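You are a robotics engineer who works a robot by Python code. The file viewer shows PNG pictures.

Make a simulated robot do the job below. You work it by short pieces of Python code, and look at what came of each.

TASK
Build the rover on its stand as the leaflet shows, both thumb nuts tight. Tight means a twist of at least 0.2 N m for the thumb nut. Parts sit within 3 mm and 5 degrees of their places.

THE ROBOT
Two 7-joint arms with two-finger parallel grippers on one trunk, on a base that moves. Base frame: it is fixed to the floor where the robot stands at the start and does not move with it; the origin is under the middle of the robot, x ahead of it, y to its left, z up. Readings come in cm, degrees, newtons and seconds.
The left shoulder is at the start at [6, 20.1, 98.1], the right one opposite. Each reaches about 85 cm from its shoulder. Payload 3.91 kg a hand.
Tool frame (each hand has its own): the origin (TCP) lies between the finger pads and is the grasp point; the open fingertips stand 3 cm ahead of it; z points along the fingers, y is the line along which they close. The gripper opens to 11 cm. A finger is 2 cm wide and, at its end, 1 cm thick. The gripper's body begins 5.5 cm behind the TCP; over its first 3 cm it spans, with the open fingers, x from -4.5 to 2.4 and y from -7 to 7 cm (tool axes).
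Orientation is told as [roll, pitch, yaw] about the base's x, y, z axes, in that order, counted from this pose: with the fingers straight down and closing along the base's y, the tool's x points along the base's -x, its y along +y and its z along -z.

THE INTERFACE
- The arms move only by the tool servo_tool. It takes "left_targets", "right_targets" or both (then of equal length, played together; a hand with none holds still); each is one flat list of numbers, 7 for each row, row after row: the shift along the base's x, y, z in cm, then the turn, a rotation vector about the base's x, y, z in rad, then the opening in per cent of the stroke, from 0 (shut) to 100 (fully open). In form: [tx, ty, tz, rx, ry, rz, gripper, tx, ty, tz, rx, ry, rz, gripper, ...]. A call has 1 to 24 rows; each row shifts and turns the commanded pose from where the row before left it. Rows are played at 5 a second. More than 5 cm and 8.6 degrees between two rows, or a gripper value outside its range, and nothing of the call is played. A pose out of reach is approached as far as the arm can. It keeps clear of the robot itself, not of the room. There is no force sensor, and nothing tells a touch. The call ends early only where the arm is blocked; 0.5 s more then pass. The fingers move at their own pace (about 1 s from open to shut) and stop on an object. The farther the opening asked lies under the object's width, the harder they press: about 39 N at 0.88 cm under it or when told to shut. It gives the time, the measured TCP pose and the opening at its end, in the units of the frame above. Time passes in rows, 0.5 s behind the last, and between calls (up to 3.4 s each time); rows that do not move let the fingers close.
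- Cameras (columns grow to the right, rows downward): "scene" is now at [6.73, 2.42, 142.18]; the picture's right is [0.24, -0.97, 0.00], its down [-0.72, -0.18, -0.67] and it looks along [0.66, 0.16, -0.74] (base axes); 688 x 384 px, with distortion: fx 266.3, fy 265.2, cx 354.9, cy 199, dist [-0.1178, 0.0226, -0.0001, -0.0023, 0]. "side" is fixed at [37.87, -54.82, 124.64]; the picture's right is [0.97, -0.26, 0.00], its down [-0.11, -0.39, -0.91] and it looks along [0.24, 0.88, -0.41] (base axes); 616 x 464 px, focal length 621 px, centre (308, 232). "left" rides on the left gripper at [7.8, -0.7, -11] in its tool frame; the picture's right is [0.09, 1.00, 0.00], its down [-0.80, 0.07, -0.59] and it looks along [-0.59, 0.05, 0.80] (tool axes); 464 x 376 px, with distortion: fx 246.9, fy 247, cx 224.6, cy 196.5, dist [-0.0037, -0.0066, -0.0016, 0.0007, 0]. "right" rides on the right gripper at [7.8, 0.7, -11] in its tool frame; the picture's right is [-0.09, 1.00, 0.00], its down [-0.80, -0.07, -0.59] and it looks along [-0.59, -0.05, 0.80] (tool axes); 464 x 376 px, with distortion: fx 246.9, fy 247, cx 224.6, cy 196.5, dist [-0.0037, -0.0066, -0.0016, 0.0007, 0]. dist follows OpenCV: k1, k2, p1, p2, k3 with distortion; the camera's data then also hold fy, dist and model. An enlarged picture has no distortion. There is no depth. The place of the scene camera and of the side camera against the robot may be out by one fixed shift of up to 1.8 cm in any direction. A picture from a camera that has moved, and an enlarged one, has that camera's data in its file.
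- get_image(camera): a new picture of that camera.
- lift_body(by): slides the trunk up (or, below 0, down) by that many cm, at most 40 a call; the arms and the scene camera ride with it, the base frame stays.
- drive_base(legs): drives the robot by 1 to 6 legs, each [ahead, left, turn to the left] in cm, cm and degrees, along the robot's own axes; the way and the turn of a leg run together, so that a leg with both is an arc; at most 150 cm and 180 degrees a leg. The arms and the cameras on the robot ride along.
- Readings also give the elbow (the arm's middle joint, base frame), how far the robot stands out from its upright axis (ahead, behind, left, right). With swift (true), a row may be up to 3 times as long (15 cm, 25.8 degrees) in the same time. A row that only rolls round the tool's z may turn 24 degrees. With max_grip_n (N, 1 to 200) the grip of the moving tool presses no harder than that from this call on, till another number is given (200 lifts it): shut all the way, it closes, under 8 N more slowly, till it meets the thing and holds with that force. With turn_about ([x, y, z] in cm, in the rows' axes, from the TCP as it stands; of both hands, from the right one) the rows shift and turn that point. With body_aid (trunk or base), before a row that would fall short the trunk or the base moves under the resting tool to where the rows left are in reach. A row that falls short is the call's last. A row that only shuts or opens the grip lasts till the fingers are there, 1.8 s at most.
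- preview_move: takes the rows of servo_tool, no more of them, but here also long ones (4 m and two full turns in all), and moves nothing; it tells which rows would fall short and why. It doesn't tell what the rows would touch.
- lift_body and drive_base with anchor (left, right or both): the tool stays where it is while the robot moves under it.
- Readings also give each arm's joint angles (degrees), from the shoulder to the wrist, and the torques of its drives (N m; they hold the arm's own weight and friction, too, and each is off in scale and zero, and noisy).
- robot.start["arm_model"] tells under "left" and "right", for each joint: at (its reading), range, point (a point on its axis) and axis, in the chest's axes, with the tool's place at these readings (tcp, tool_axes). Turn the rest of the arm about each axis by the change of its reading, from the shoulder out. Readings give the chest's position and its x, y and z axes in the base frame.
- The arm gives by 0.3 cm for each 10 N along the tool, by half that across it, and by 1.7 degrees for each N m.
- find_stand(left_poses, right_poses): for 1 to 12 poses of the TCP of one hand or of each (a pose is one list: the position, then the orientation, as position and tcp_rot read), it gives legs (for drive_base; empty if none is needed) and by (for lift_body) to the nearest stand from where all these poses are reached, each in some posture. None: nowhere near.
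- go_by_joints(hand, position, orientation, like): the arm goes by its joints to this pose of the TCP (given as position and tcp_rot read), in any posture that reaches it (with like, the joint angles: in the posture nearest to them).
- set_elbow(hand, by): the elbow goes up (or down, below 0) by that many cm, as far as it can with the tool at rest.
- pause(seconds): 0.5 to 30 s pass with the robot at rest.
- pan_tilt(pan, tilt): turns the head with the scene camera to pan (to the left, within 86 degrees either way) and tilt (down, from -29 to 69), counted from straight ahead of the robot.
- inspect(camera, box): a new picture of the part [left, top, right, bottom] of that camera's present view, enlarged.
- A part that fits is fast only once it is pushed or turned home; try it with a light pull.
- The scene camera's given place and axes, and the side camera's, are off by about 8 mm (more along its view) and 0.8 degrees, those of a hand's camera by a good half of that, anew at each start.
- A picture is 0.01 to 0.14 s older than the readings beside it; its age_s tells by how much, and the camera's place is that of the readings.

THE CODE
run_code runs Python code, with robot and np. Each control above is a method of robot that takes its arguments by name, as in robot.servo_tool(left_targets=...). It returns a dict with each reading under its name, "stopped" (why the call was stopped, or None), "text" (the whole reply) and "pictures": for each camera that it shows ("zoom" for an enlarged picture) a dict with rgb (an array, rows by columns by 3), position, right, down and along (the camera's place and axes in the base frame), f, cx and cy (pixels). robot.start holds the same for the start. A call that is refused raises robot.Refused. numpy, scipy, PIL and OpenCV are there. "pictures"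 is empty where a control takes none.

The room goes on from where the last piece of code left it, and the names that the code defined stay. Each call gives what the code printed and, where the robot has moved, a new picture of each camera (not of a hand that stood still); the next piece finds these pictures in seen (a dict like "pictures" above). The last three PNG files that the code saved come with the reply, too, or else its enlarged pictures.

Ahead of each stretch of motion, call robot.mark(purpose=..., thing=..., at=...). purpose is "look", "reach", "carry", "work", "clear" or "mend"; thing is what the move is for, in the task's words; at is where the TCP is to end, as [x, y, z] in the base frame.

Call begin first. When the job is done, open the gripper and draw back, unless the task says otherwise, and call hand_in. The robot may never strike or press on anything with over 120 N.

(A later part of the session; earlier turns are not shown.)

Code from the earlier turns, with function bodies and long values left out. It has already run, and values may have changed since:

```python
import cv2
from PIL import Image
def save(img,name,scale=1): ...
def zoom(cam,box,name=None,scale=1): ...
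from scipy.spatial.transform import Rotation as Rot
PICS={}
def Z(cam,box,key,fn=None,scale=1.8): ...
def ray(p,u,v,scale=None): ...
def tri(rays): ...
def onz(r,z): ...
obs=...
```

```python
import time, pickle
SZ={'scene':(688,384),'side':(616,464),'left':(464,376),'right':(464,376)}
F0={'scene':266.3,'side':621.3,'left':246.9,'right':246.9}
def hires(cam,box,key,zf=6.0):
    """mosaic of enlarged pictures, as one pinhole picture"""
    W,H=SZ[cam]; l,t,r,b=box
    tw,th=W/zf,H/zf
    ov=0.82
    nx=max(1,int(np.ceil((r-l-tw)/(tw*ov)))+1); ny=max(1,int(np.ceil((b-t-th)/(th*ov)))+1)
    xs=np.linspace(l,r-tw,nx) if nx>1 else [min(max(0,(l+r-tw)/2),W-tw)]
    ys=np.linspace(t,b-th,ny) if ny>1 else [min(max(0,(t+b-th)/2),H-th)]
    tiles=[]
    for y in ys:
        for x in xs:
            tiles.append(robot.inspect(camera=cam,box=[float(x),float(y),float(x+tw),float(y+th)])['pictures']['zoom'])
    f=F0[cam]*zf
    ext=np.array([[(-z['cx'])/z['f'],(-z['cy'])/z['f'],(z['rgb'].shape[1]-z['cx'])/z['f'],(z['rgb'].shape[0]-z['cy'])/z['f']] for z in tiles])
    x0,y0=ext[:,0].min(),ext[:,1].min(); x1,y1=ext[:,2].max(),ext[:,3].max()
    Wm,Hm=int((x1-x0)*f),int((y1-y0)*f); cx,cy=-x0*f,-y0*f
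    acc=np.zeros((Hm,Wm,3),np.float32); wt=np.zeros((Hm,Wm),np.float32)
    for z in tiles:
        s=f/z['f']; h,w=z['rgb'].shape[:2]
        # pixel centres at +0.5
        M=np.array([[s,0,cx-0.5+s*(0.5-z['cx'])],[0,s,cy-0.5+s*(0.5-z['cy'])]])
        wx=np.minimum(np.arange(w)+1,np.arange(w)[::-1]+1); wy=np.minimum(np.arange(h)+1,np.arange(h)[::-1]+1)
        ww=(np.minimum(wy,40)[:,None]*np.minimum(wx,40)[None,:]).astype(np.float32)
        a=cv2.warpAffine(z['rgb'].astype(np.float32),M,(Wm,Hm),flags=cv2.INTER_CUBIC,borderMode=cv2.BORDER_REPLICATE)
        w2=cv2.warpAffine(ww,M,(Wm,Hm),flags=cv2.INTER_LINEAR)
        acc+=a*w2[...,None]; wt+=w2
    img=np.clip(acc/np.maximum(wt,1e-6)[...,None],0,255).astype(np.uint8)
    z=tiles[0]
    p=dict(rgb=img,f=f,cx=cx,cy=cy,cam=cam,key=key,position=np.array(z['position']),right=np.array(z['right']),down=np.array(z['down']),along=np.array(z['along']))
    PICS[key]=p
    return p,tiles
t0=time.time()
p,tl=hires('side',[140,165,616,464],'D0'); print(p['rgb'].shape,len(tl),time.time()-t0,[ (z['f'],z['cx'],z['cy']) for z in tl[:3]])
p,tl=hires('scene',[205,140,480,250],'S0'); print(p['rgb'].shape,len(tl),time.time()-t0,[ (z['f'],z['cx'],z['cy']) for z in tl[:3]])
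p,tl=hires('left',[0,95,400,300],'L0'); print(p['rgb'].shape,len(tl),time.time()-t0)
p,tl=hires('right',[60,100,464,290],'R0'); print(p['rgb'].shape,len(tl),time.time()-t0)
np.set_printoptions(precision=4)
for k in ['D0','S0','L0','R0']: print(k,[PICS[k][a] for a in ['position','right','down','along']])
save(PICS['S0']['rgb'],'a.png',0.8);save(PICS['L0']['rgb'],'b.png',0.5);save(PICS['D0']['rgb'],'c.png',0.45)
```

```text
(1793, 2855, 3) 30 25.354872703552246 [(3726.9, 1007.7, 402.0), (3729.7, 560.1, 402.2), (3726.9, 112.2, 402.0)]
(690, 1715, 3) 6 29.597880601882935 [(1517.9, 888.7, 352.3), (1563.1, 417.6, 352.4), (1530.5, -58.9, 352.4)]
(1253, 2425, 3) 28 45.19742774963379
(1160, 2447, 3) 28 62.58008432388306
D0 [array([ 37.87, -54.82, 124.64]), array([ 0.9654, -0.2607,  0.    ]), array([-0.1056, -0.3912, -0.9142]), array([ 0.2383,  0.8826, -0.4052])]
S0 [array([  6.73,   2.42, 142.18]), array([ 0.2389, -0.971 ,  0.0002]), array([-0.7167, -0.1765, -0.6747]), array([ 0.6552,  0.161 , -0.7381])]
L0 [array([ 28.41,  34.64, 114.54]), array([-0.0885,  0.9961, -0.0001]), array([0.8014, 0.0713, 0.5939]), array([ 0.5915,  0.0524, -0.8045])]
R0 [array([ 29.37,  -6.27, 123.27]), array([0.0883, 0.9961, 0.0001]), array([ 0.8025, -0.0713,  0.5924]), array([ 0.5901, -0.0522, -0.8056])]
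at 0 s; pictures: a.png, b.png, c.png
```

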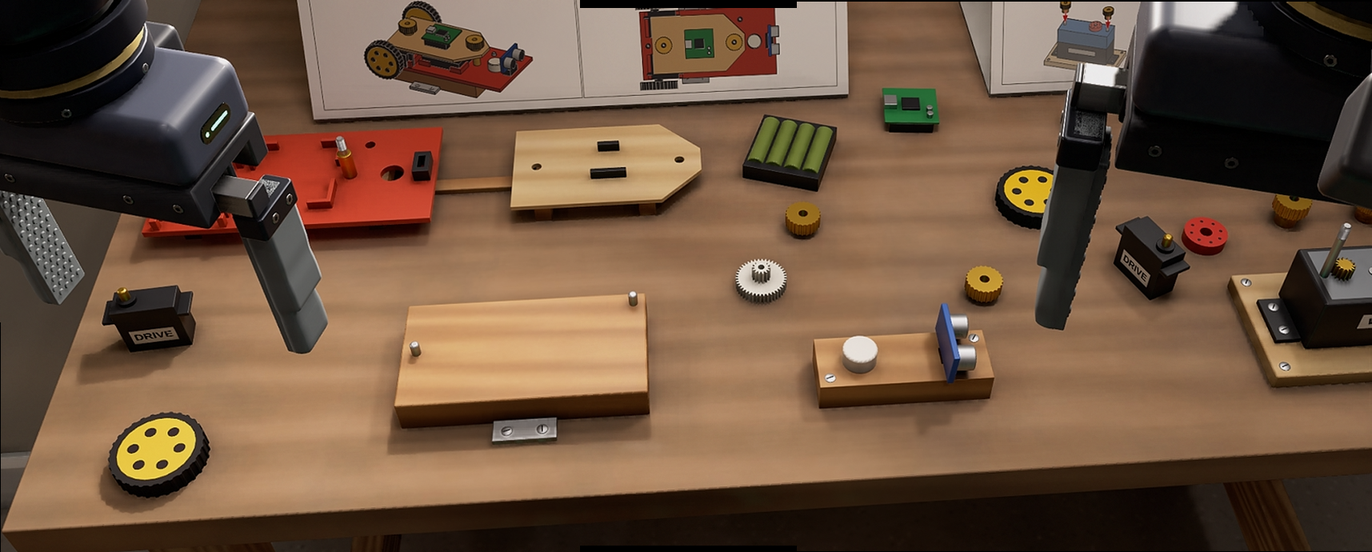

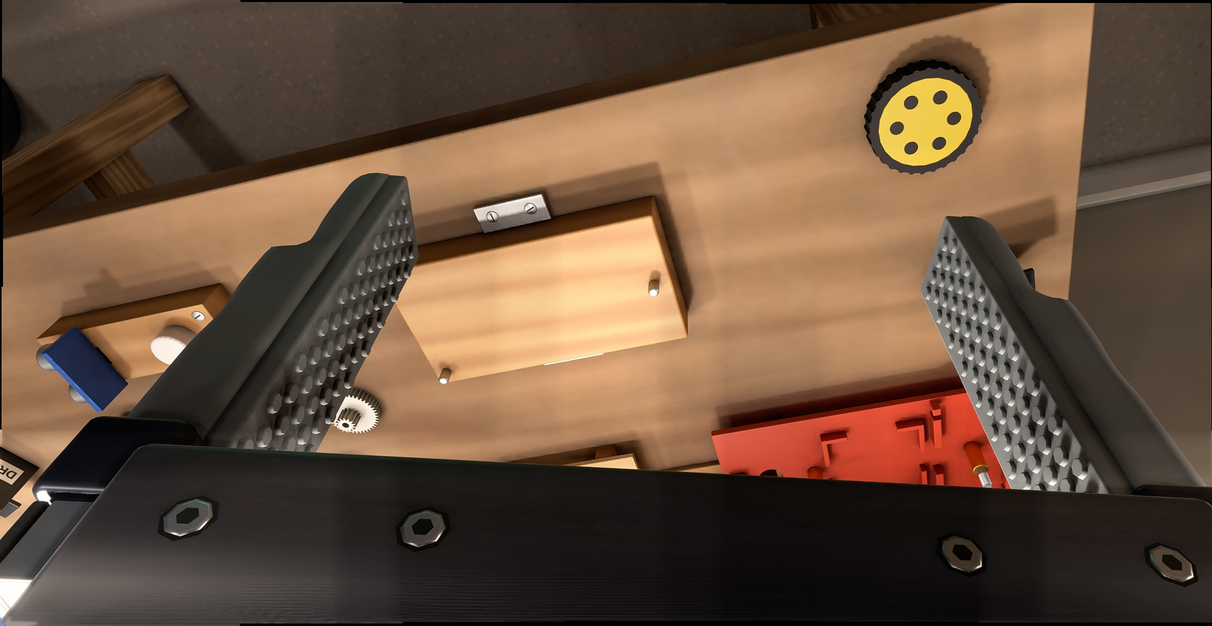

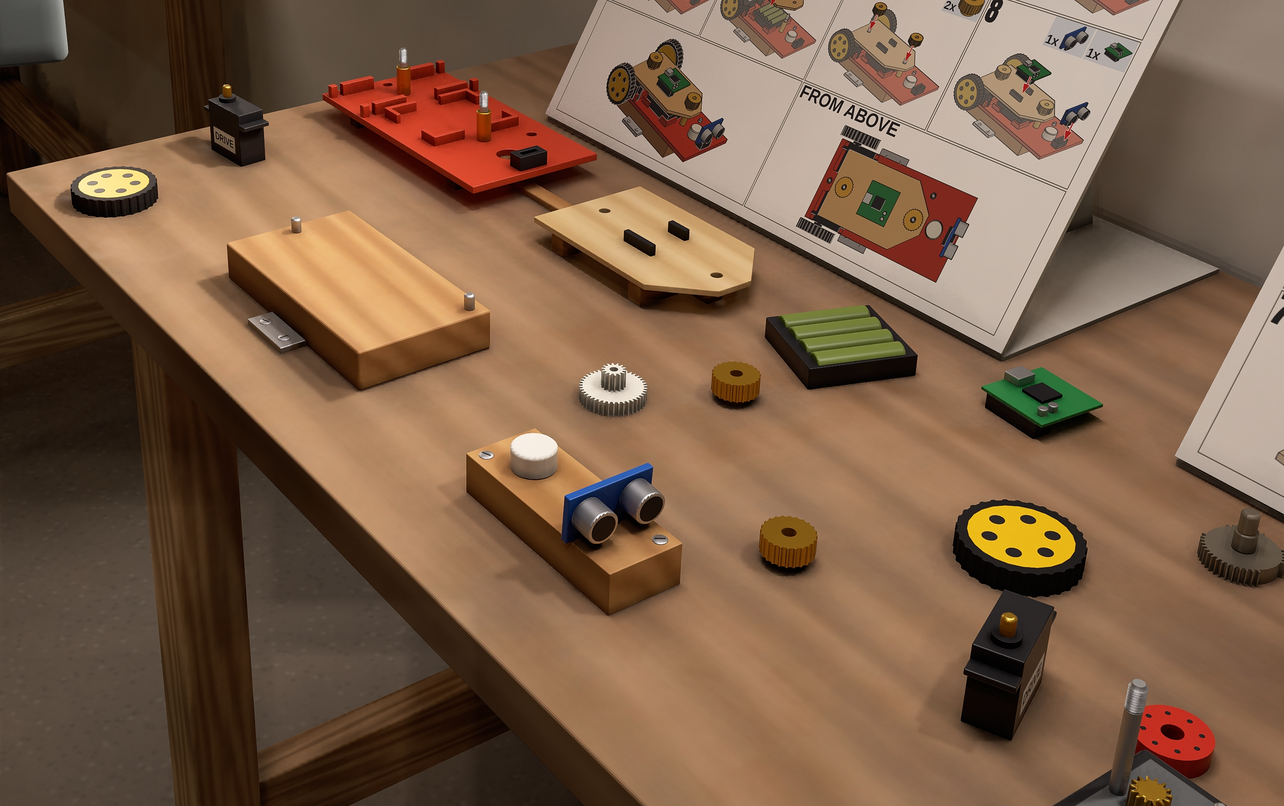

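```python
from PIL import ImageDraw, ImageFont
try: FONT=ImageFont.truetype('DejaVuSans.ttf',13)
except Exception: FONT=ImageFont.load_default()
def crop(key,box,scale=3,name=None,step=20,gamma=1.0,lines=None,pts=None,grid=True):
    p=PICS[key]; l,t,r,b=[int(round(x)) for x in box]
    im=Image.fromarray(p['rgb']).crop((l,t,r,b))
    if gamma!=1: im=Image.fromarray((255*(np.asarray(im)/255.)**gamma).astype(np.uint8))
    im=im.resize((int((r-l)*scale),int((b-t)*scale)),Image.BICUBIC)
    d=ImageDraw.Draw(im,'RGBA')
    if lines:
        for L in lines:
            col=(0,255,255,200)
            if isinstance(L,tuple): L,col=L
            d.line([((x-l)*scale-0.5,(y-t)*scale-0.5) for x,y in L],fill=col,width=1)
    if pts is not None:
        for q in pts:
            x,y=(q[0]-l)*scale-0.5,(q[1]-t)*scale-0.5
            d.line([(x-4,y),(x+4,y)],fill=(255,0,255,255));d.line([(x,y-4),(x,y+4)],fill=(255,0,255,255))
            if len(q)>2: d.text((x+5,y+3),str(q[2]),fill=(255,255,0,255),font=FONT)
    global LAST; LAST=(key,l,t,scale)
    if name:
        im.save(name); print(name,'=',LAST)
    return im
def uv(c,x,y):
    key,l,t,s=c; return (l+(x+0.5)/s,t+(y+0.5)/s)
crop('D0',[700,85,1340,450],2,'a.png',gamma=0.8)
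crop('D0',[130,160,620,500],2.5,'b.png',gamma=0.6)
crop('D0',[2090,1090,2450,1660],1.8,'c.png',gamma=0.55)
```

```text
a.png = ('D0', 700, 85, 2)
b.png = ('D0', 130, 160, 2.5)
c.png = ('D0', 2090, 1090, 1.8)
at 0 s; pictures: a.png, b.png, c.png
```

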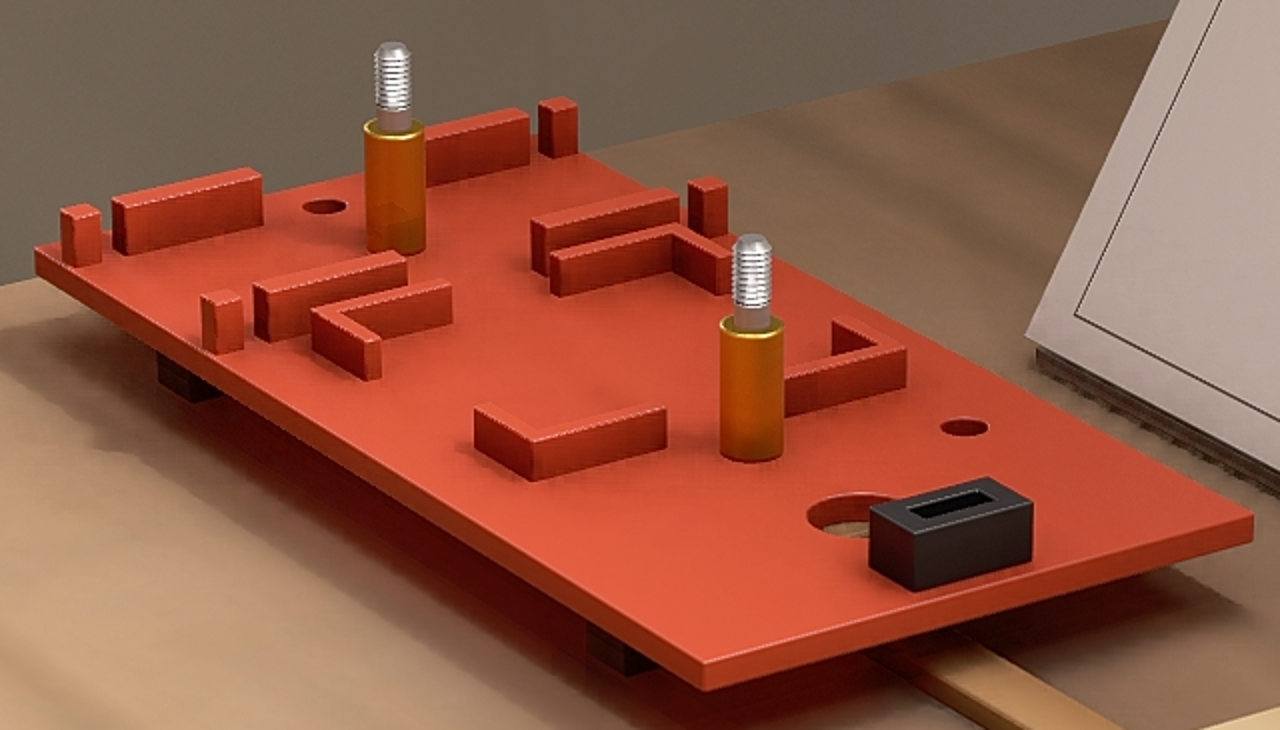

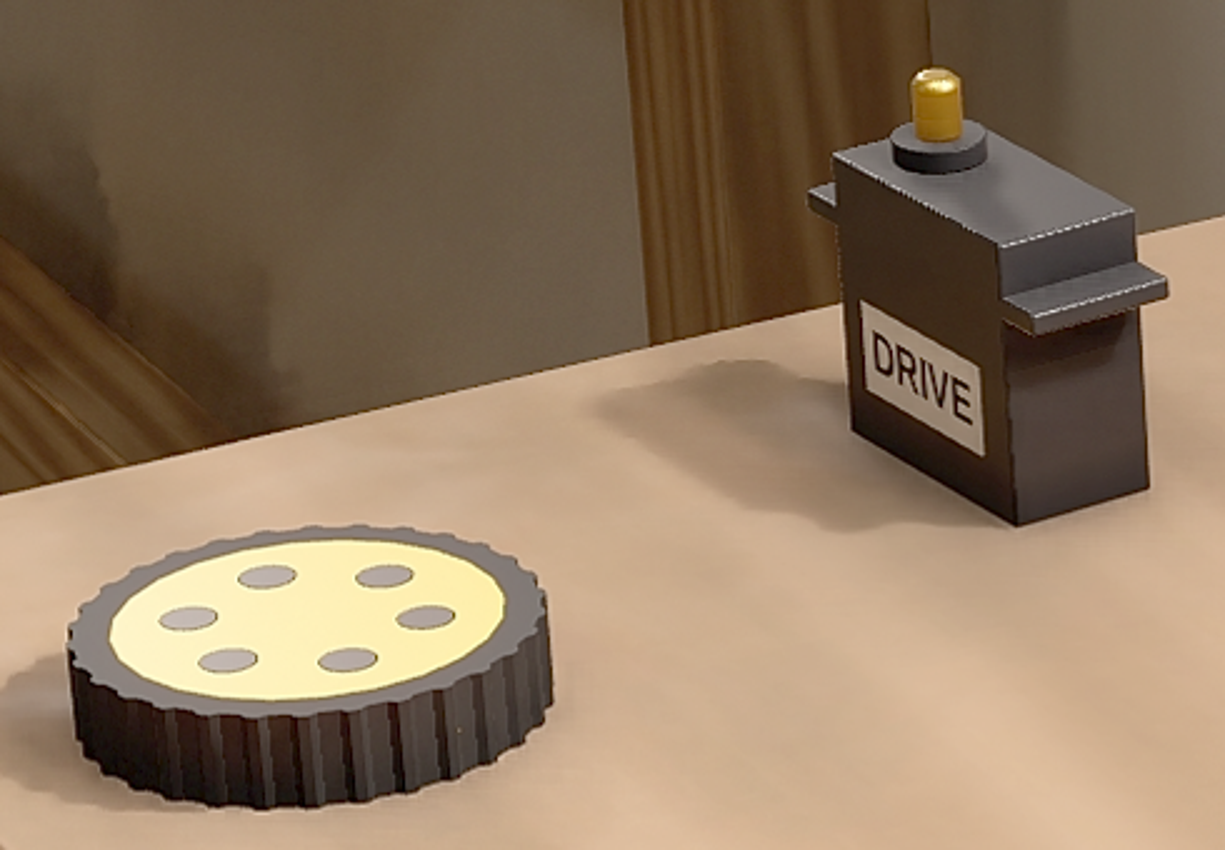

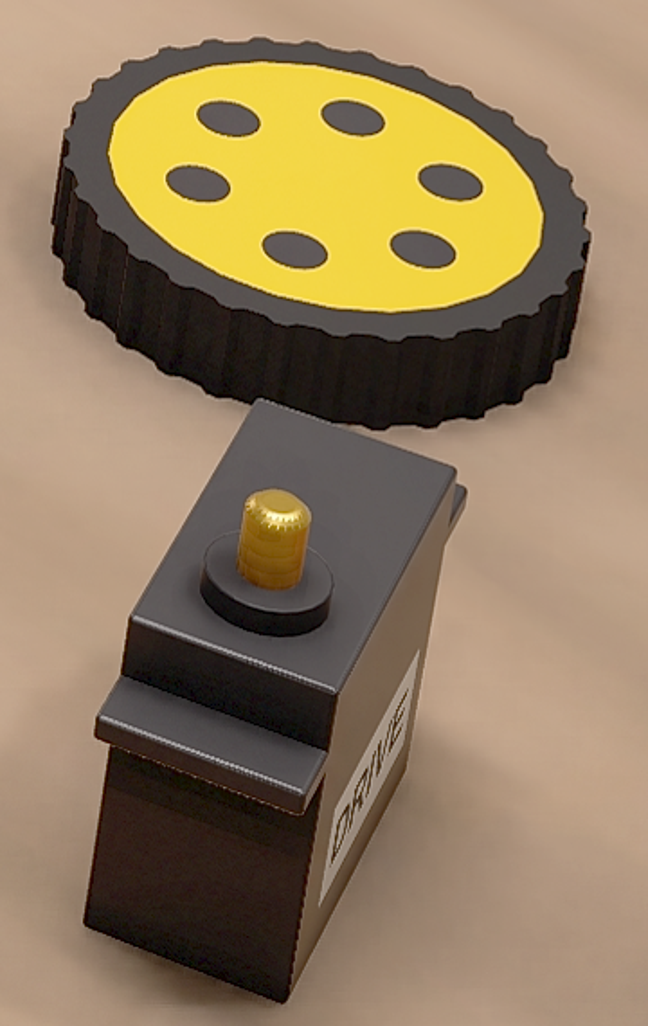

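```python
p,_=hires('side',[360,70,600,250],'Dleaf'); print(p['rgb'].shape)
crop('Dleaf',[330,130,1400,600],1.3,'a.png',gamma=0.8)
crop('Dleaf',[20,300,720,960],1.6,'b.png',gamma=0.8)
crop('Dleaf',[480,420,1200,1080],1.6,'c.png',gamma=0.8)
```

```text
(1080, 1440, 3)
a.png = ('Dleaf', 330, 130, 1.3)
b.png = ('Dleaf', 20, 300, 1.6)
c.png = ('Dleaf', 480, 420, 1.6)
at 0 s; pictures: a.png, b.png, c.png
```

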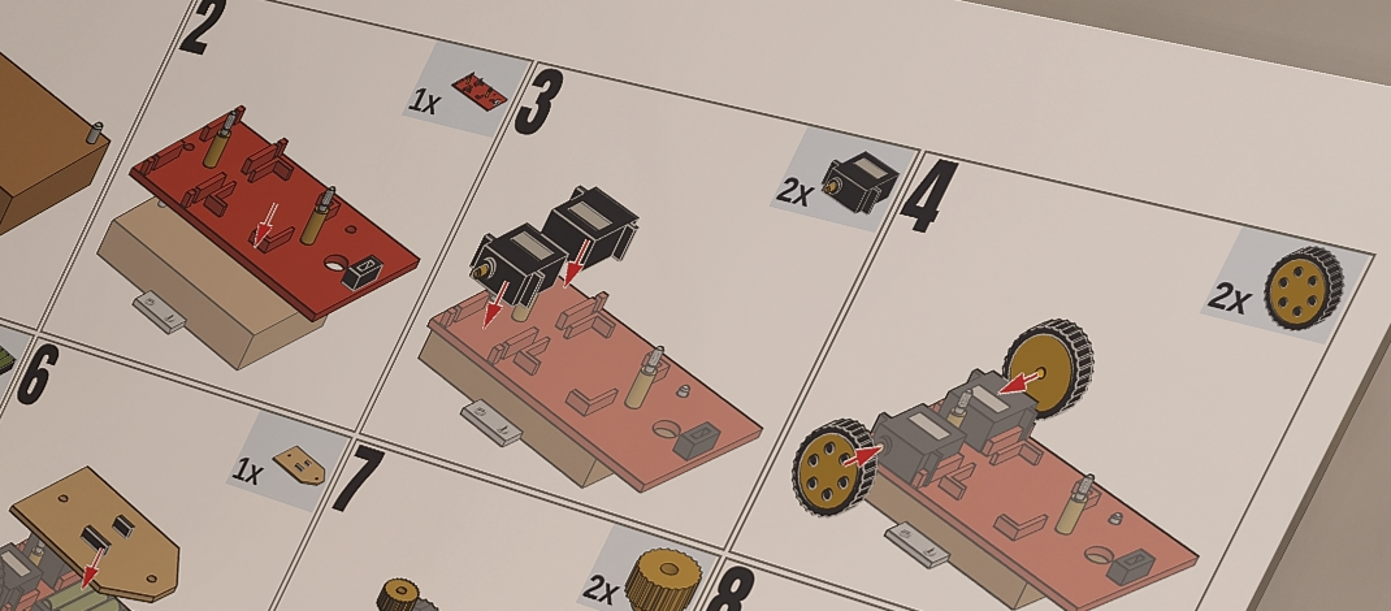

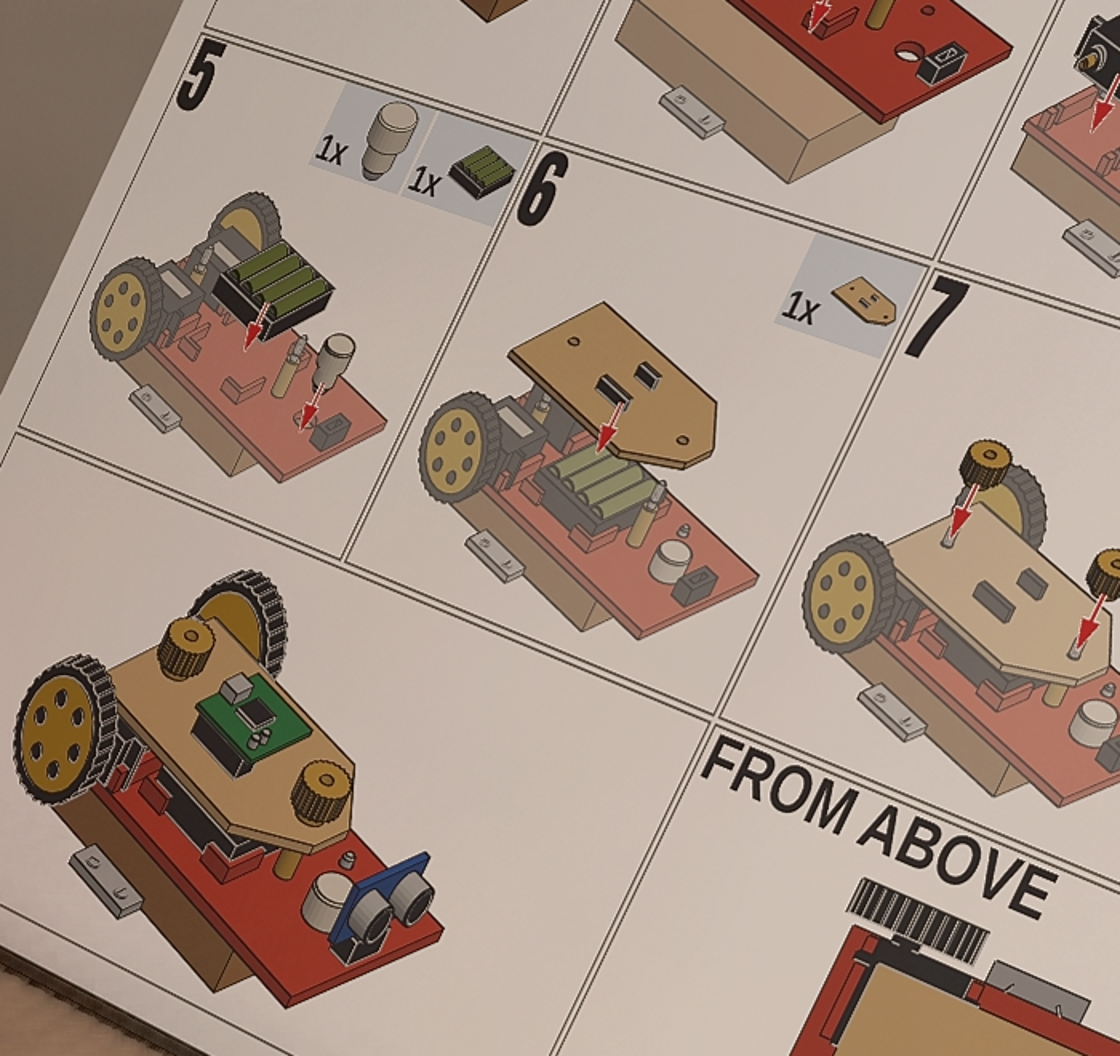

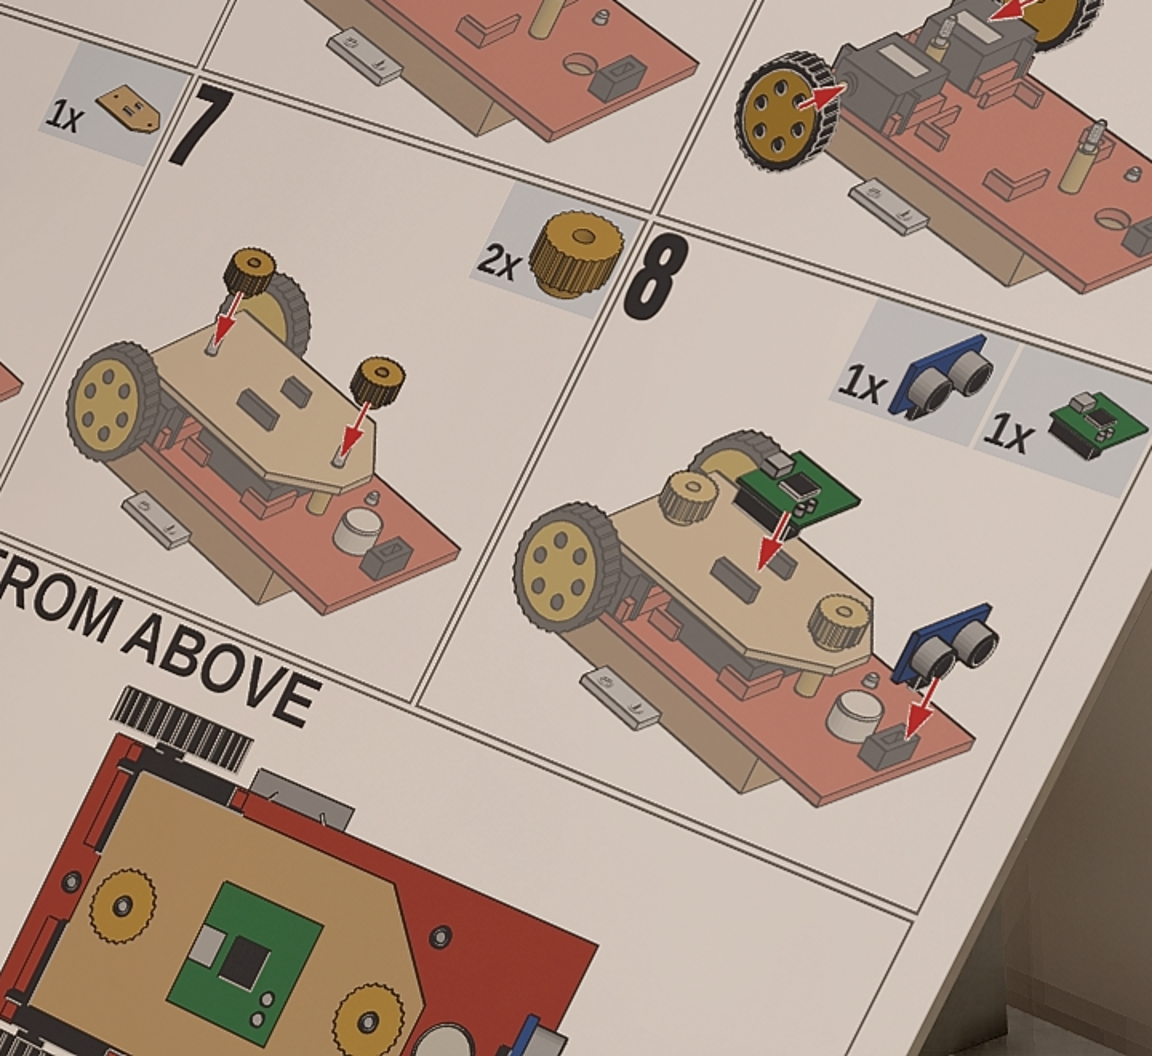

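```python
AM=robot.start['arm_model']
def rotv(v): return Rot.from_rotvec(v).as_matrix()
def Rz(a): return rotv([0,0,np.radians(a)])
def Ry(a): return rotv([0,np.radians(a),0])
def Rx(a): return rotv([np.radians(a),0,0])
R0=np.diag([-1.,1,-1])
def rpy2R(rpy): return Rot.from_euler('xyz',rpy,degrees=True).as_matrix()@R0
def R2rpy(R): return Rot.from_matrix(R@R0.T).as_euler('xyz',degrees=True)
def fk(h,q,full=False):
    m=AM[h]; R=np.eye(3); t=np.zeros(3); pts=[];axs=[]
    for i in range(7):
        a=np.array(m['axis'][i]);a=a/np.linalg.norm(a); p=np.array(m['point'][i])
        pts.append(R@p+t); axs.append(R@a)
        Ri=rotv(a*np.radians(q[i]-m['at'][i])); t=R@(p-Ri@p)+t; R=R@Ri
    tcp=R@np.array(m['tcp'])+t; Rt=R@np.array(m['tool_axes']).T
    return (tcp,Rt,np.array(pts),np.array(axs)) if full else (tcp,Rt)
def ik(h,p,R,q0,it=150):
    m=AM[h]; lo,hi=np.array(m['range']).T; q=np.array(q0,float); mid=(lo+hi)/2; hw=(hi-lo)/2
    for k in range(it):
        t,Rt,pts,axs=fk(h,q,True)
        e=np.r_[(p-t)/20,Rot.from_matrix(R@Rt.T).as_rotvec()]
        J=np.vstack([np.cross(axs,t-pts).T/20,axs.T])
        Jp=J.T@np.linalg.inv(J@J.T+1e-3*np.eye(6))
        g=-((q-mid)/hw)**5*0.3*(k<it-25)
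        dq=Jp@e+(np.eye(7)-Jp@J)@g
        dq*=min(1,0.25/(np.abs(dq).max()+1e-9)); q=np.clip(q+np.degrees(dq),lo,hi)
    t,Rt=fk(h,q); return q,np.linalg.norm(p-t),np.degrees(np.linalg.norm(Rot.from_matrix(R@Rt.T).as_rotvec())),np.min(np.minimum(q-lo,hi-q))
# table-frame orientation: yaw about z, lean>0: the hand leans back toward its camera side
def ori(yaw,lean=0): return Rz(yaw)@Ry(-lean)@R0
print(ori(0,45)[:,2],ori(0,45)[:,0])
poses={'left':[('ch pick',(77.7,29,82),ori(-90)),('ch pick+',(77.7,29,82),ori(90)),('ch place',(60,10,83),ori(-90)),('ch place+',(60,10,83),ori(90)),('sv pick',(63,36.4,81.5),ori(0,45)),('sv place',(64,15.5,84),ori(0,-45)),('wh pick',(53,33,81),ori(0,45)),('wh place',(69,16.5,83.5),ori(0,-45)),('deck',(78,6.5,82),ori(-90))],
'right':[('sv pick',(64,-29.5,81.5),ori(-55,45)),('sv place',(56,15.5,84),ori(-179,-45)),('sv place2',(56,15.5,84),ori(179,-45)),('sv pick b',(64,-29.5,81.5),ori(125,-45)),('sv place b',(56,15.5,84),ori(0,45)),('wh pick',(74,-24,81),ori(0,-45)),('wh place',(51,16.5,83.5),ori(0,45)),('board',(85,-17,82),ori(0)),('board90',(85,-17,82),ori(90)),('nut',(60,16,87),ori(0)),('batt',(79,-7,82),ori(75))]}
for base in [(20,4,98),(22,4,104)]:
  print(base)
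  for h in poses:
    for n,p,R in poses[h]:
        best=None
        for j7 in (-120,0,120):
            q0=np.array(AM[h]['at']);q0[6]=j7
            s=ik(h,np.array(p)-np.array(base),R,q0,80)
            if best is None or (s[1]+s[2]-0.01*s[3])<(best[1]+best[2]-0.01*best[3]): best=s
        print(' ',h,n,np.round(best[0]),np.round(best[1:],1))
```

```text
[ 0.7071  0.     -0.7071] [-0.7071  0.     -0.7071]
(20, 4, 98)
  left ch pick [  4.  49.   1.  73. -24.  59. -81.] [ 0.   0.  55.6]
  left ch pick+ [ -7.  50. -18.  73.  -8.  57.  89.] [ 0.   0.  58.1]
  left ch place [-12.  39.  15. 110. -38.  48. -36.] [ 0.   0.  41.9]
  left ch place+ [-49.  43. -33. 110.   5.  40. 108.] [ 0.   0.  41.9]
  left sv pick [ 72.  34.  51. 133.  26. -28. -75.] [ 0.   0.  18.6]
  left sv place [-14.  60. -10.  70.  -2.  98.  14.] [ 0.   0.  16.8]
  left wh pick [ -30.   71.  -84.  152.  133.   85. -140.] [0.3 0.5 0. ]
  left wh place [-12.  68. -12.  53.  -1. 107.  11.] [0.  0.  8.3]
  left deck [-18.  61.   2.  64. -23.  64. -59.] [ 0.   0.  51.4]
  right sv pick [  12.   35.   10.  125. -111.   58.  144.] [ 0.   0.  26.6]
  right sv place [-66.  53.  -4. 115. -87.  44. -44.] [ 0.   0.  37.3]
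  right sv place2 [-66.  54.  -4. 114. -85.  46. -44.] [ 0.   0.  38.2]
  right sv pick b [ -38.   49.  -52.  125. -110.   22.  -16.] [ 0.   0.  26.6]
  right sv place b [-84.  58. -26. 114. -71.  28. 130.] [ 0.   0.  37.7]
  right wh pick [  2.  78. -26.  27.  -1. 115.  -9.] [1.1 3.1 0. ]
  right wh place [-87.  57. -19. 116. -70.  35. 135.] [ 0.   0.  35.7]
  right board [-10.  64. -25.  48.   2.  69.  -2.] [ 0.   0.  45.9]
  right board90 [ -4.  63.  -9.  48. -12.  70. -85.] [ 0.   0.  45.4]
  right nut [-56.  53. -17.  85.  -1.  57.  44.] [ 0.   0.  58.3]
  right batt [-18.  57. -14.  67. -10.  60. -60.] [ 0.   0.  55.1]
(22, 4, 104)
  left ch pick [  6.  52.   0.  79. -27.  50. -78.] [ 0.   0.  65.2]
  left ch pick+ [ -1.  53. -11.  79. -16.  48.  95.] [ 0.   0.  65.5]
  left ch place [-13.  46.  11. 115. -47.  38. -27.] [ 0.   0.  37.2]
  left ch place+ [-48.  50. -32. 115.  13.  29. 103.] [ 0.   0.  37.2]
  left sv pick [ 75.  48.  46. 134.  13. -37. -74.] [ 0.   0.  17.7]
  left sv place [-12.  64.  -9.  75.  -3.  89.  14.] [ 0.  0. 26.]
  left wh pick [ 111.   87.   69.  151. -156.   60.   52.] [0.  0.  0.7]
  left wh place [-10.  71. -11.  59.  -2.  97.  11.] [ 0.   0.  17.6]
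  left deck [-16.  65.   2.  70. -26.  54. -55.] [ 0.   0.  53.4]
  right sv pick [  38.   52.   34.  127. -127.   79.  145.] [ 0.   0.  24.8]
  right sv place [-69.  63.  -5. 116. -95.  43. -28.] [ 0.   0.  36.4]
  right sv place2 [-69.  64.  -5. 115. -92.  44. -29.] [ 0.   0.  37.4]
  right sv pick b [ -21.   52.  -33.  127. -124.   37.   -2.] [ 0.   0.  24.8]
  right sv place b [-105.   81.  -47.  115.    5.    6.   75.] [ 0.   0.  23.6]
  right wh pick [  2.  79. -25.  37.  -2. 108.  -8.] [0.  0.  7.5]
  right wh place [-97.  70. -26. 116. -69.  24. 147.] [ 0.   0.  25.4]
  right board [ -3.  64. -10.  57. -13.  59.   6.] [ 0.   0.  53.7]
  right board90 [ -3.  64.  -9.  57. -14.  60. -84.] [ 0.   0.  53.8]
  right nut [-46.  57.  -2.  91. -17.  48.  58.] [ 0.  0. 61.]
  right batt [ -8.  60.   1.  74. -26.  53. -49.] [ 0.   0.  58.1]
at 0 s; pictures: none, as the robot has not moved
```

```python
RD={k:v for k,v in robot.start.items() if k not in('pictures','arm_model','text')}
for k in ['D0','S0','L0','R0']: PICS[k]['rd']=dict(RD)
p,_=hires('side',[90,40,192,195],'D0f'); p['rd']=dict(RD)
p,_=hires('scene',[405,140,535,225],'S0f'); p['rd']=dict(RD)
p,_=hires('scene',[165,140,279,220],'S0g'); p['rd']=dict(RD)
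def proj0(p,X):
    X=np.atleast_2d(X)-p['position']; z=X@p['along']
    return np.c_[p['f']*(X@p['right'])/z+p['cx'],p['f']*(X@p['down'])/z+p['cy']]
def fing(rd,h):
    R=rpy2R(rd[h+'_tcp_rot']); t=np.array(rd[h+'_position']); g=rd[h+'_finger_gap']/2; L=[]
    for s in(-1,1):
        L.append(np.array([[-1,s*g,-4],[-1,s*g,3],[1,s*g,3],[1,s*g,-4]])@R.T+t)
        L.append(np.array([[-1,s*g,3],[-1,s*(g+1),3],[1,s*(g+1),3],[1,s*g,3]])@R.T+t)
    return L
crop('L0',[380,300,2424,1020],0.7,'a.png',lines=[proj0(PICS['L0'],l) for l in fing(RD,'left')],gamma=0.7)
crop('D0f',[0,0,612,930],1,'b.png',lines=[proj0(PICS['D0f'],l) for l in fing(RD,'left')],gamma=0.7)
crop('S0f',[0,0,860,560],1.5,'c.png',lines=[proj0(PICS['S0f'],l) for l in fing(RD,'right')],gamma=0.6)
```

```text
a.png = ('L0', 380, 300, 0.7)
b.png = ('D0f', 0, 0, 1)
c.png = ('S0f', 0, 0, 1.5)
at 0 s; pictures: a.png, b.png, c.png
```

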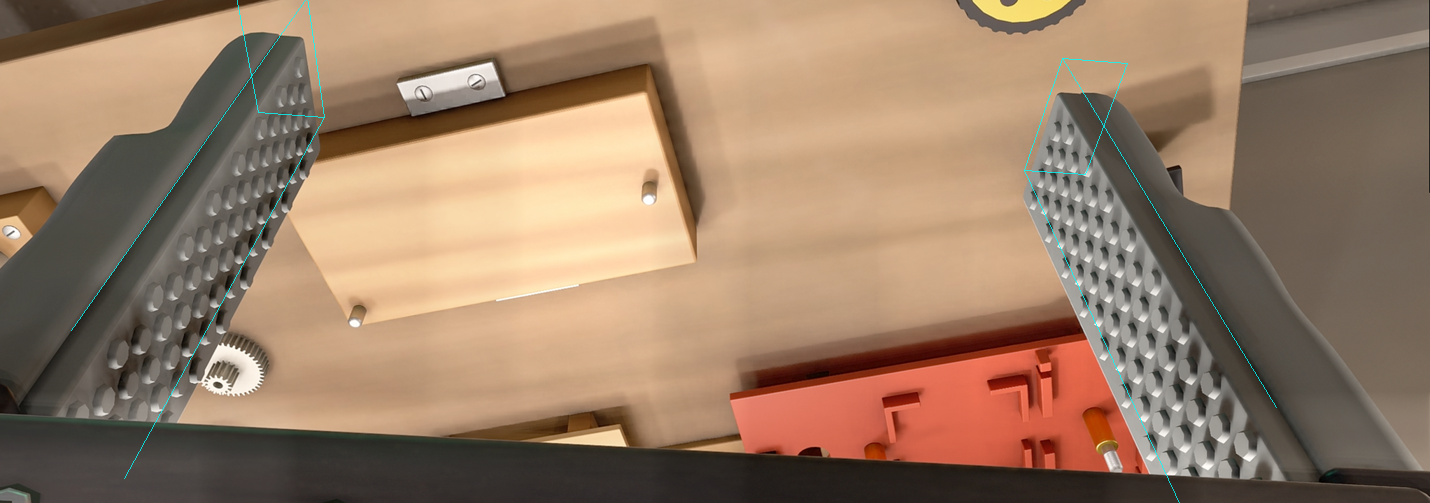

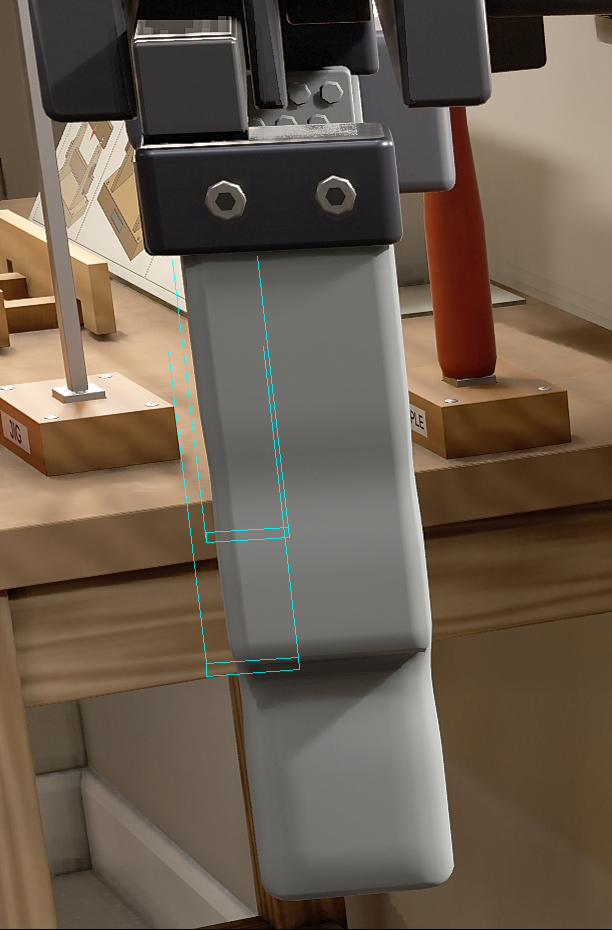

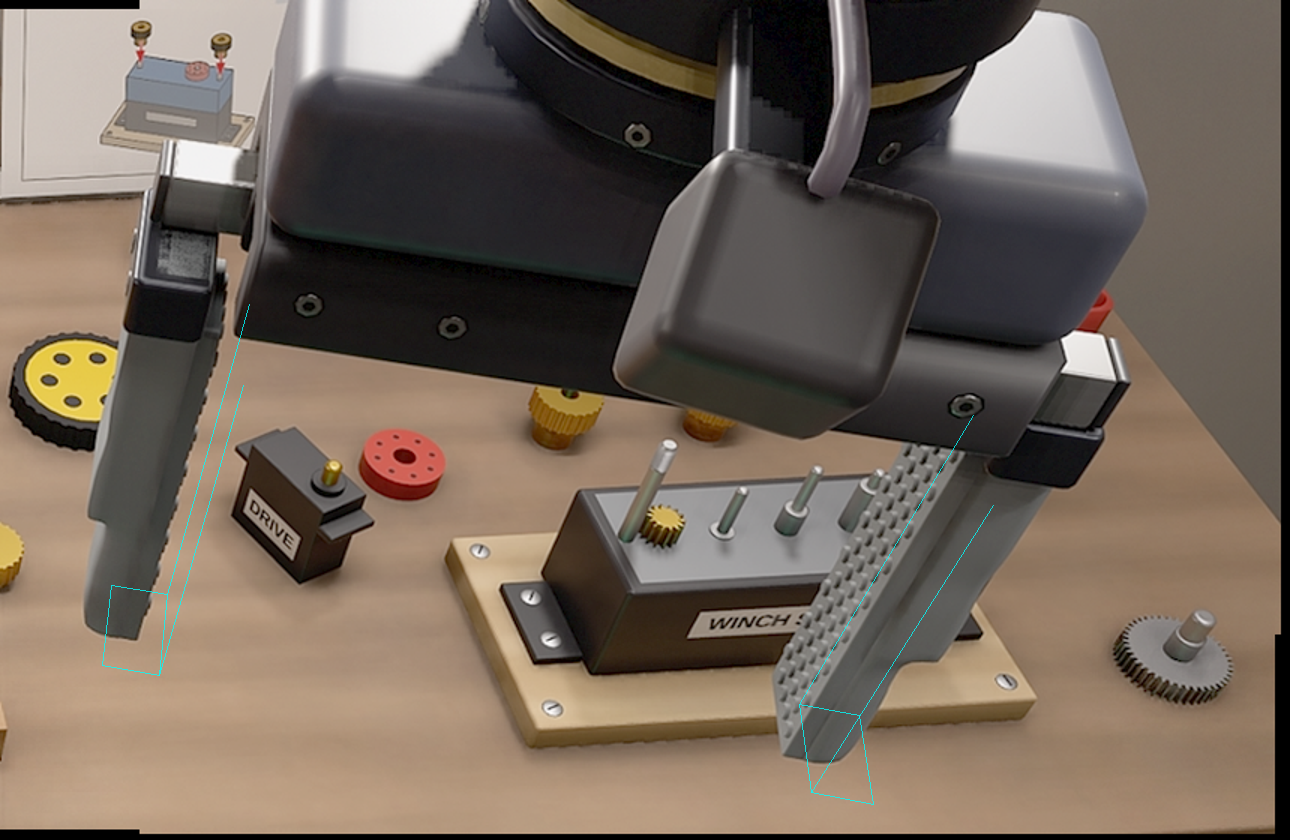

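```python
def ray0(p,x,y):
    d=(x-p['cx'])/p['f']*p['right']+(y-p['cy'])/p['f']*p['down']+p['along']; return p['position'],d/np.linalg.norm(d)
TH=17.2
def toT(X): return np.asarray(X)@Rz(TH)
def toB(X): return np.asarray(X)@Rz(TH).T
for k,s,pts in [('S0',0.8,[(3,531),(600,495),(1370,447),(314,119),(848,97)]),('L0',0.5,[(1093,4),(600,101),(5,236)])]:
    for x,y in pts: print(k,toT(onz(ray0(PICS[k],x/s,y/s),78.4)))
for k,o in obs.items():
    X,e=tri([ray(PICS[p],*u_) for p,u_ in o.items()]); print(k,toT(X).round(1))
def P7(p,R): return [float(x) for x in np.r_[toB(p),R2rpy(Rz(TH)@R)]]
r=robot.find_stand(left_poses=[P7((77.7,29,82),ori(-90)),P7((63,36.4,81.5),ori(0,45)),P7((68,16.5,83.5),ori(0,-40))],right_poses=[P7((85,-17,82),ori(0)),P7((52,16.5,83.5),ori(180,-40))])
print(r['text'])
```

```text
S0 [49.5304 41.0278 78.4   ]
S0 [49.9789  6.5764 78.4   ]
S0 [ 50.7026 -40.2783  78.4   ]
S0 [85.9263 29.3474 78.4   ]
S0 [ 86.1799 -12.2299  78.4   ]
L0 [50.2254 41.4005 78.4   ]
L0 [49.8867 17.7011 78.4   ]
L0 [ 50.3956 -17.3603  78.4   ]
pinA [59.8 18.1 81.5]
pinB [63.3  4.5 81.5]
st_nl [55.9 19.1 80.6]
st_nr [55.9  3.6 80.6]
st_fl [64.  19.1 80.6]
st_fr [64.2  3.7 80.6]
st_nr_b [55.9  3.7 78.4]
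screw1 [54.8 12.4 78.8]
screw2 [54.8 10.2 78.8]
wheelL [54.3 33.2 79.7]
nut1 [72.2 -7.4 79.6]
nut2 [ 65.1 -19.1  79.5]
caster [57.8 -9.7 81.5]
deckh1 [78.  11.7 80. ]
deckh2 [78.5  1.2 80.1]
servoL [64.3 36.4 83.5]
servoR [ 65.6 -30.9  83. ]
post2 [77.9 24.9 83.8]
ch_nr [72.9 18.9 79.9]
ch_fr [82.7 18.9 80. ]
ch_nl [72.7 38.4 80.4]
legs: [[30.0, 7.5, 0.0], [0.0, 0.0, 30.0]]
by: -10.0
at 0 s; pictures: scene, side
```

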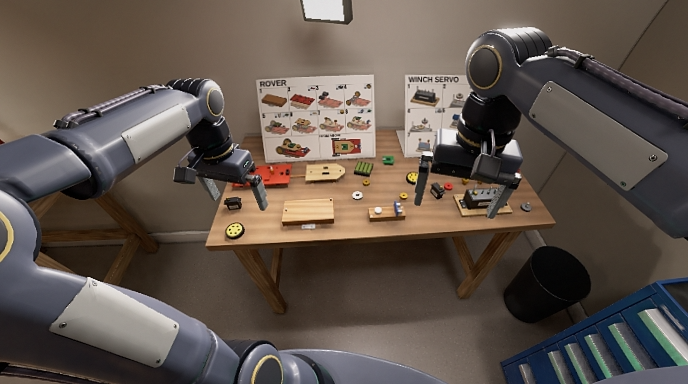

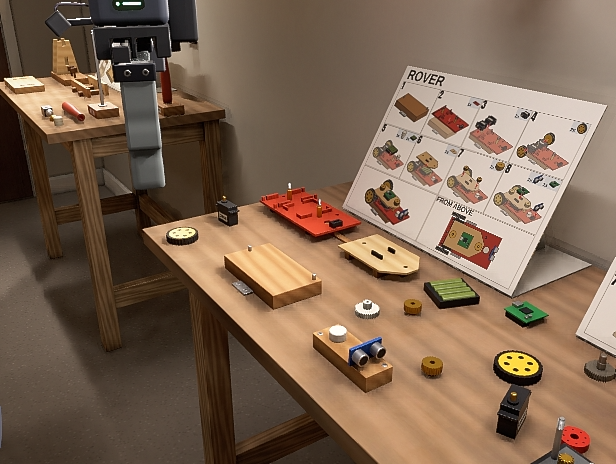

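```python
def rec(r,show=True):
    global RD
    RD.update({k:v for k,v in r.items() if k not in('pictures','text')})
    if show:
        print('t',RD['t'],'stopped',r['stopped'])
        for h in('left','right'):
            print(h,'T',toT(RD[h+'_position']).round(2),'rpy',R2rpy(Rz(-TH)@rpy2R(RD[h+'_tcp_rot'])).round(1),'gap',RD[h+'_finger_gap'],'q',RD[h+'_joint angles'])
    return r
tgt=toB([19,3,0])[:2]-np.array([0.16,0.01]); th=np.radians(TH)
V=np.array([[np.sin(th),-(1-np.cos(th))],[1-np.cos(th),np.sin(th)]])/th
a,l=np.linalg.solve(V,tgt); print(a,l)
robot.mark(purpose='reach',thing='chassis plate',at=[float(x) for x in toB([77.7,29,82])])
r=rec(robot.drive_base(legs=[[float(a),float(l),TH]])); print(r['text'])
```

```text
18.246505819177354 5.843395523943049
t 1.9 stopped None
left T [ 54.62  38.75 103.63] rpy [-0.1  0.1  0.4] gap 11.01 q [9.7, -0.7, -0.4, 98.2, -20.1, 79.6, -6.9]
right T [ 55.92  -3.65 112.46] rpy [-0.1  0.2  0.4] gap 10.98 q [-32.8, 14.5, 6.6, 83.7, -17.1, 94.9, 39.9]
t: 1.9
left_position: [40.72, 53.17, 103.63]
left_tcp_rot: [-0.1, 0.1, 17.6]
left_finger_gap: 11.01
left_joint angles: [9.7, -0.7, -0.4, 98.2, -20.1, 79.6, -6.9]
left_joint torques: [-1.21, -5.81, 2.22, -5.77, -0.01, 0.03, 0.12]
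left_elbow: [12.51, 40.5, 129.88]
right_position: [54.5, 13.05, 112.46]
right_tcp_rot: [-0.1, 0.2, 17.6]
right_finger_gap: 10.98
right_joint angles: [-32.8, 14.5, 6.6, 83.7, -17.1, 94.9, 39.9]
right_joint torques: [-2.74, -8.34, 1.68, -5.26, -0.01, -0.03, 0.0]
right_elbow: [37.67, -13.22, 130.16]
trunk travel left (down, up): [-42.5, 16.5]
robot x, y, heading: [16.96, 8.23, 17.4]
stands out: [42.4, 28.7, 42.4, 34.7]
chest position: [17.08, 8.64, 98.04]
chest axes: [[0.9533, 0.3021, -0.0015], [-0.3021, 0.9533, -0.0006], [0.0012, 0.0011, 1.0]]
head pan, tilt: [13.8, 47.5]
at 2 s; pictures: scene, right, left, side
```

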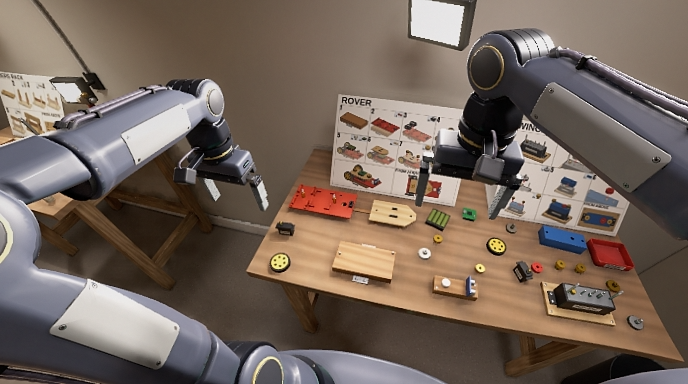

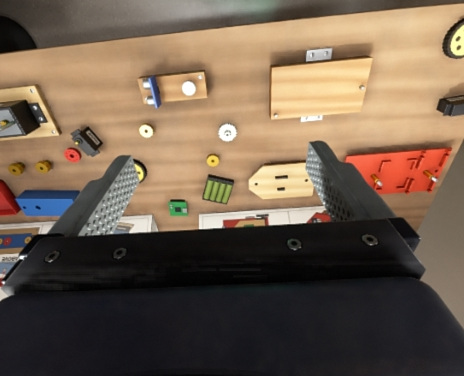

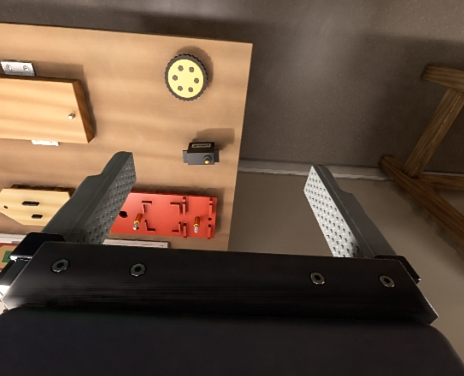

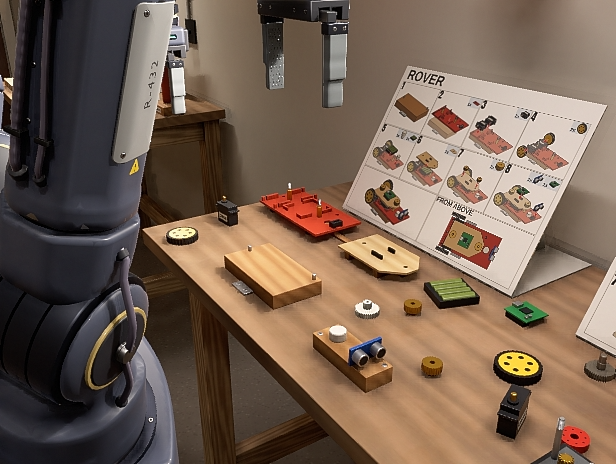

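```python
def shot(cam,box,key,zf=6.0):
    p,_=hires(cam,box,key,zf); p['rd']=dict(RD); return p
shot('scene',[245,140,545,305],'S1'); shot('left',[0,25,420,295],'L1'); shot('right',[40,10,464,275],'R1'); shot('side',[150,0,360,118],'D1f')
save(PICS['S1']['rgb'],'a.png',0.75);save(PICS['L1']['rgb'],'b.png',0.55);save(PICS['R1']['rgb'],'c.png',0.55)
for k in ['S1','L1','R1']: print(k,PICS[k]['rgb'].shape,[PICS[k][a] for a in ['position','right','down','along']])
def camR(p): return np.array([p['right'],p['down'],p['along']]).T
for k,h in [('L0','left'),('L1','left'),('R0','right'),('R1','right')]:
    p=PICS[k]; R=rpy2R(p['rd'][h+'_tcp_rot']); print(k,R.T@(p['position']-np.array(p['rd'][h+'_position'])),(R.T@camR(p)).T.ravel())
```

```text
S1 (1086, 1945, 3) [array([ 22.71,  12.89, 142.17]), array([ 0.5211, -0.8535,  0.0003]), array([-0.63  , -0.3849, -0.6745]), array([ 0.5758,  0.3513, -0.7383])]
L1 (1650, 2552, 3) [array([ 33.63,  50.12, 114.62]), array([-0.3844,  0.9231, -0.0003]), array([0.7442, 0.3101, 0.5917]), array([ 0.5463,  0.2272, -0.8062])]
R1 (1620, 2582, 3) [array([ 46.89,  11.35, 123.41]), array([-0.2167,  0.9762, -0.0018]), array([0.7862, 0.1756, 0.5924]), array([ 0.5787,  0.127 , -0.8057])]
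L0 [  7.6788  -0.61   -10.7866] [ 0.0885  0.9961  0.0003 -0.8004  0.0713 -0.5953 -0.5929  0.0524  0.8035]
L1 [  7.6995  -0.7826 -10.9752] [ 0.0873  0.9961 -0.0013 -0.8021  0.0695 -0.5932 -0.5908  0.0528  0.8051]
R0 [  7.6974   0.8213 -10.7046] [-0.0883  0.9961 -0.0021 -0.8004 -0.0723 -0.5951 -0.5929 -0.0508  0.8036]
R1 [  7.806    0.6615 -10.924 ] [-0.0886  0.996  -0.0002 -0.8004 -0.0714 -0.5951 -0.5928 -0.0525  0.8037]
at 2 s; pictures: a.png, b.png, c.png
```

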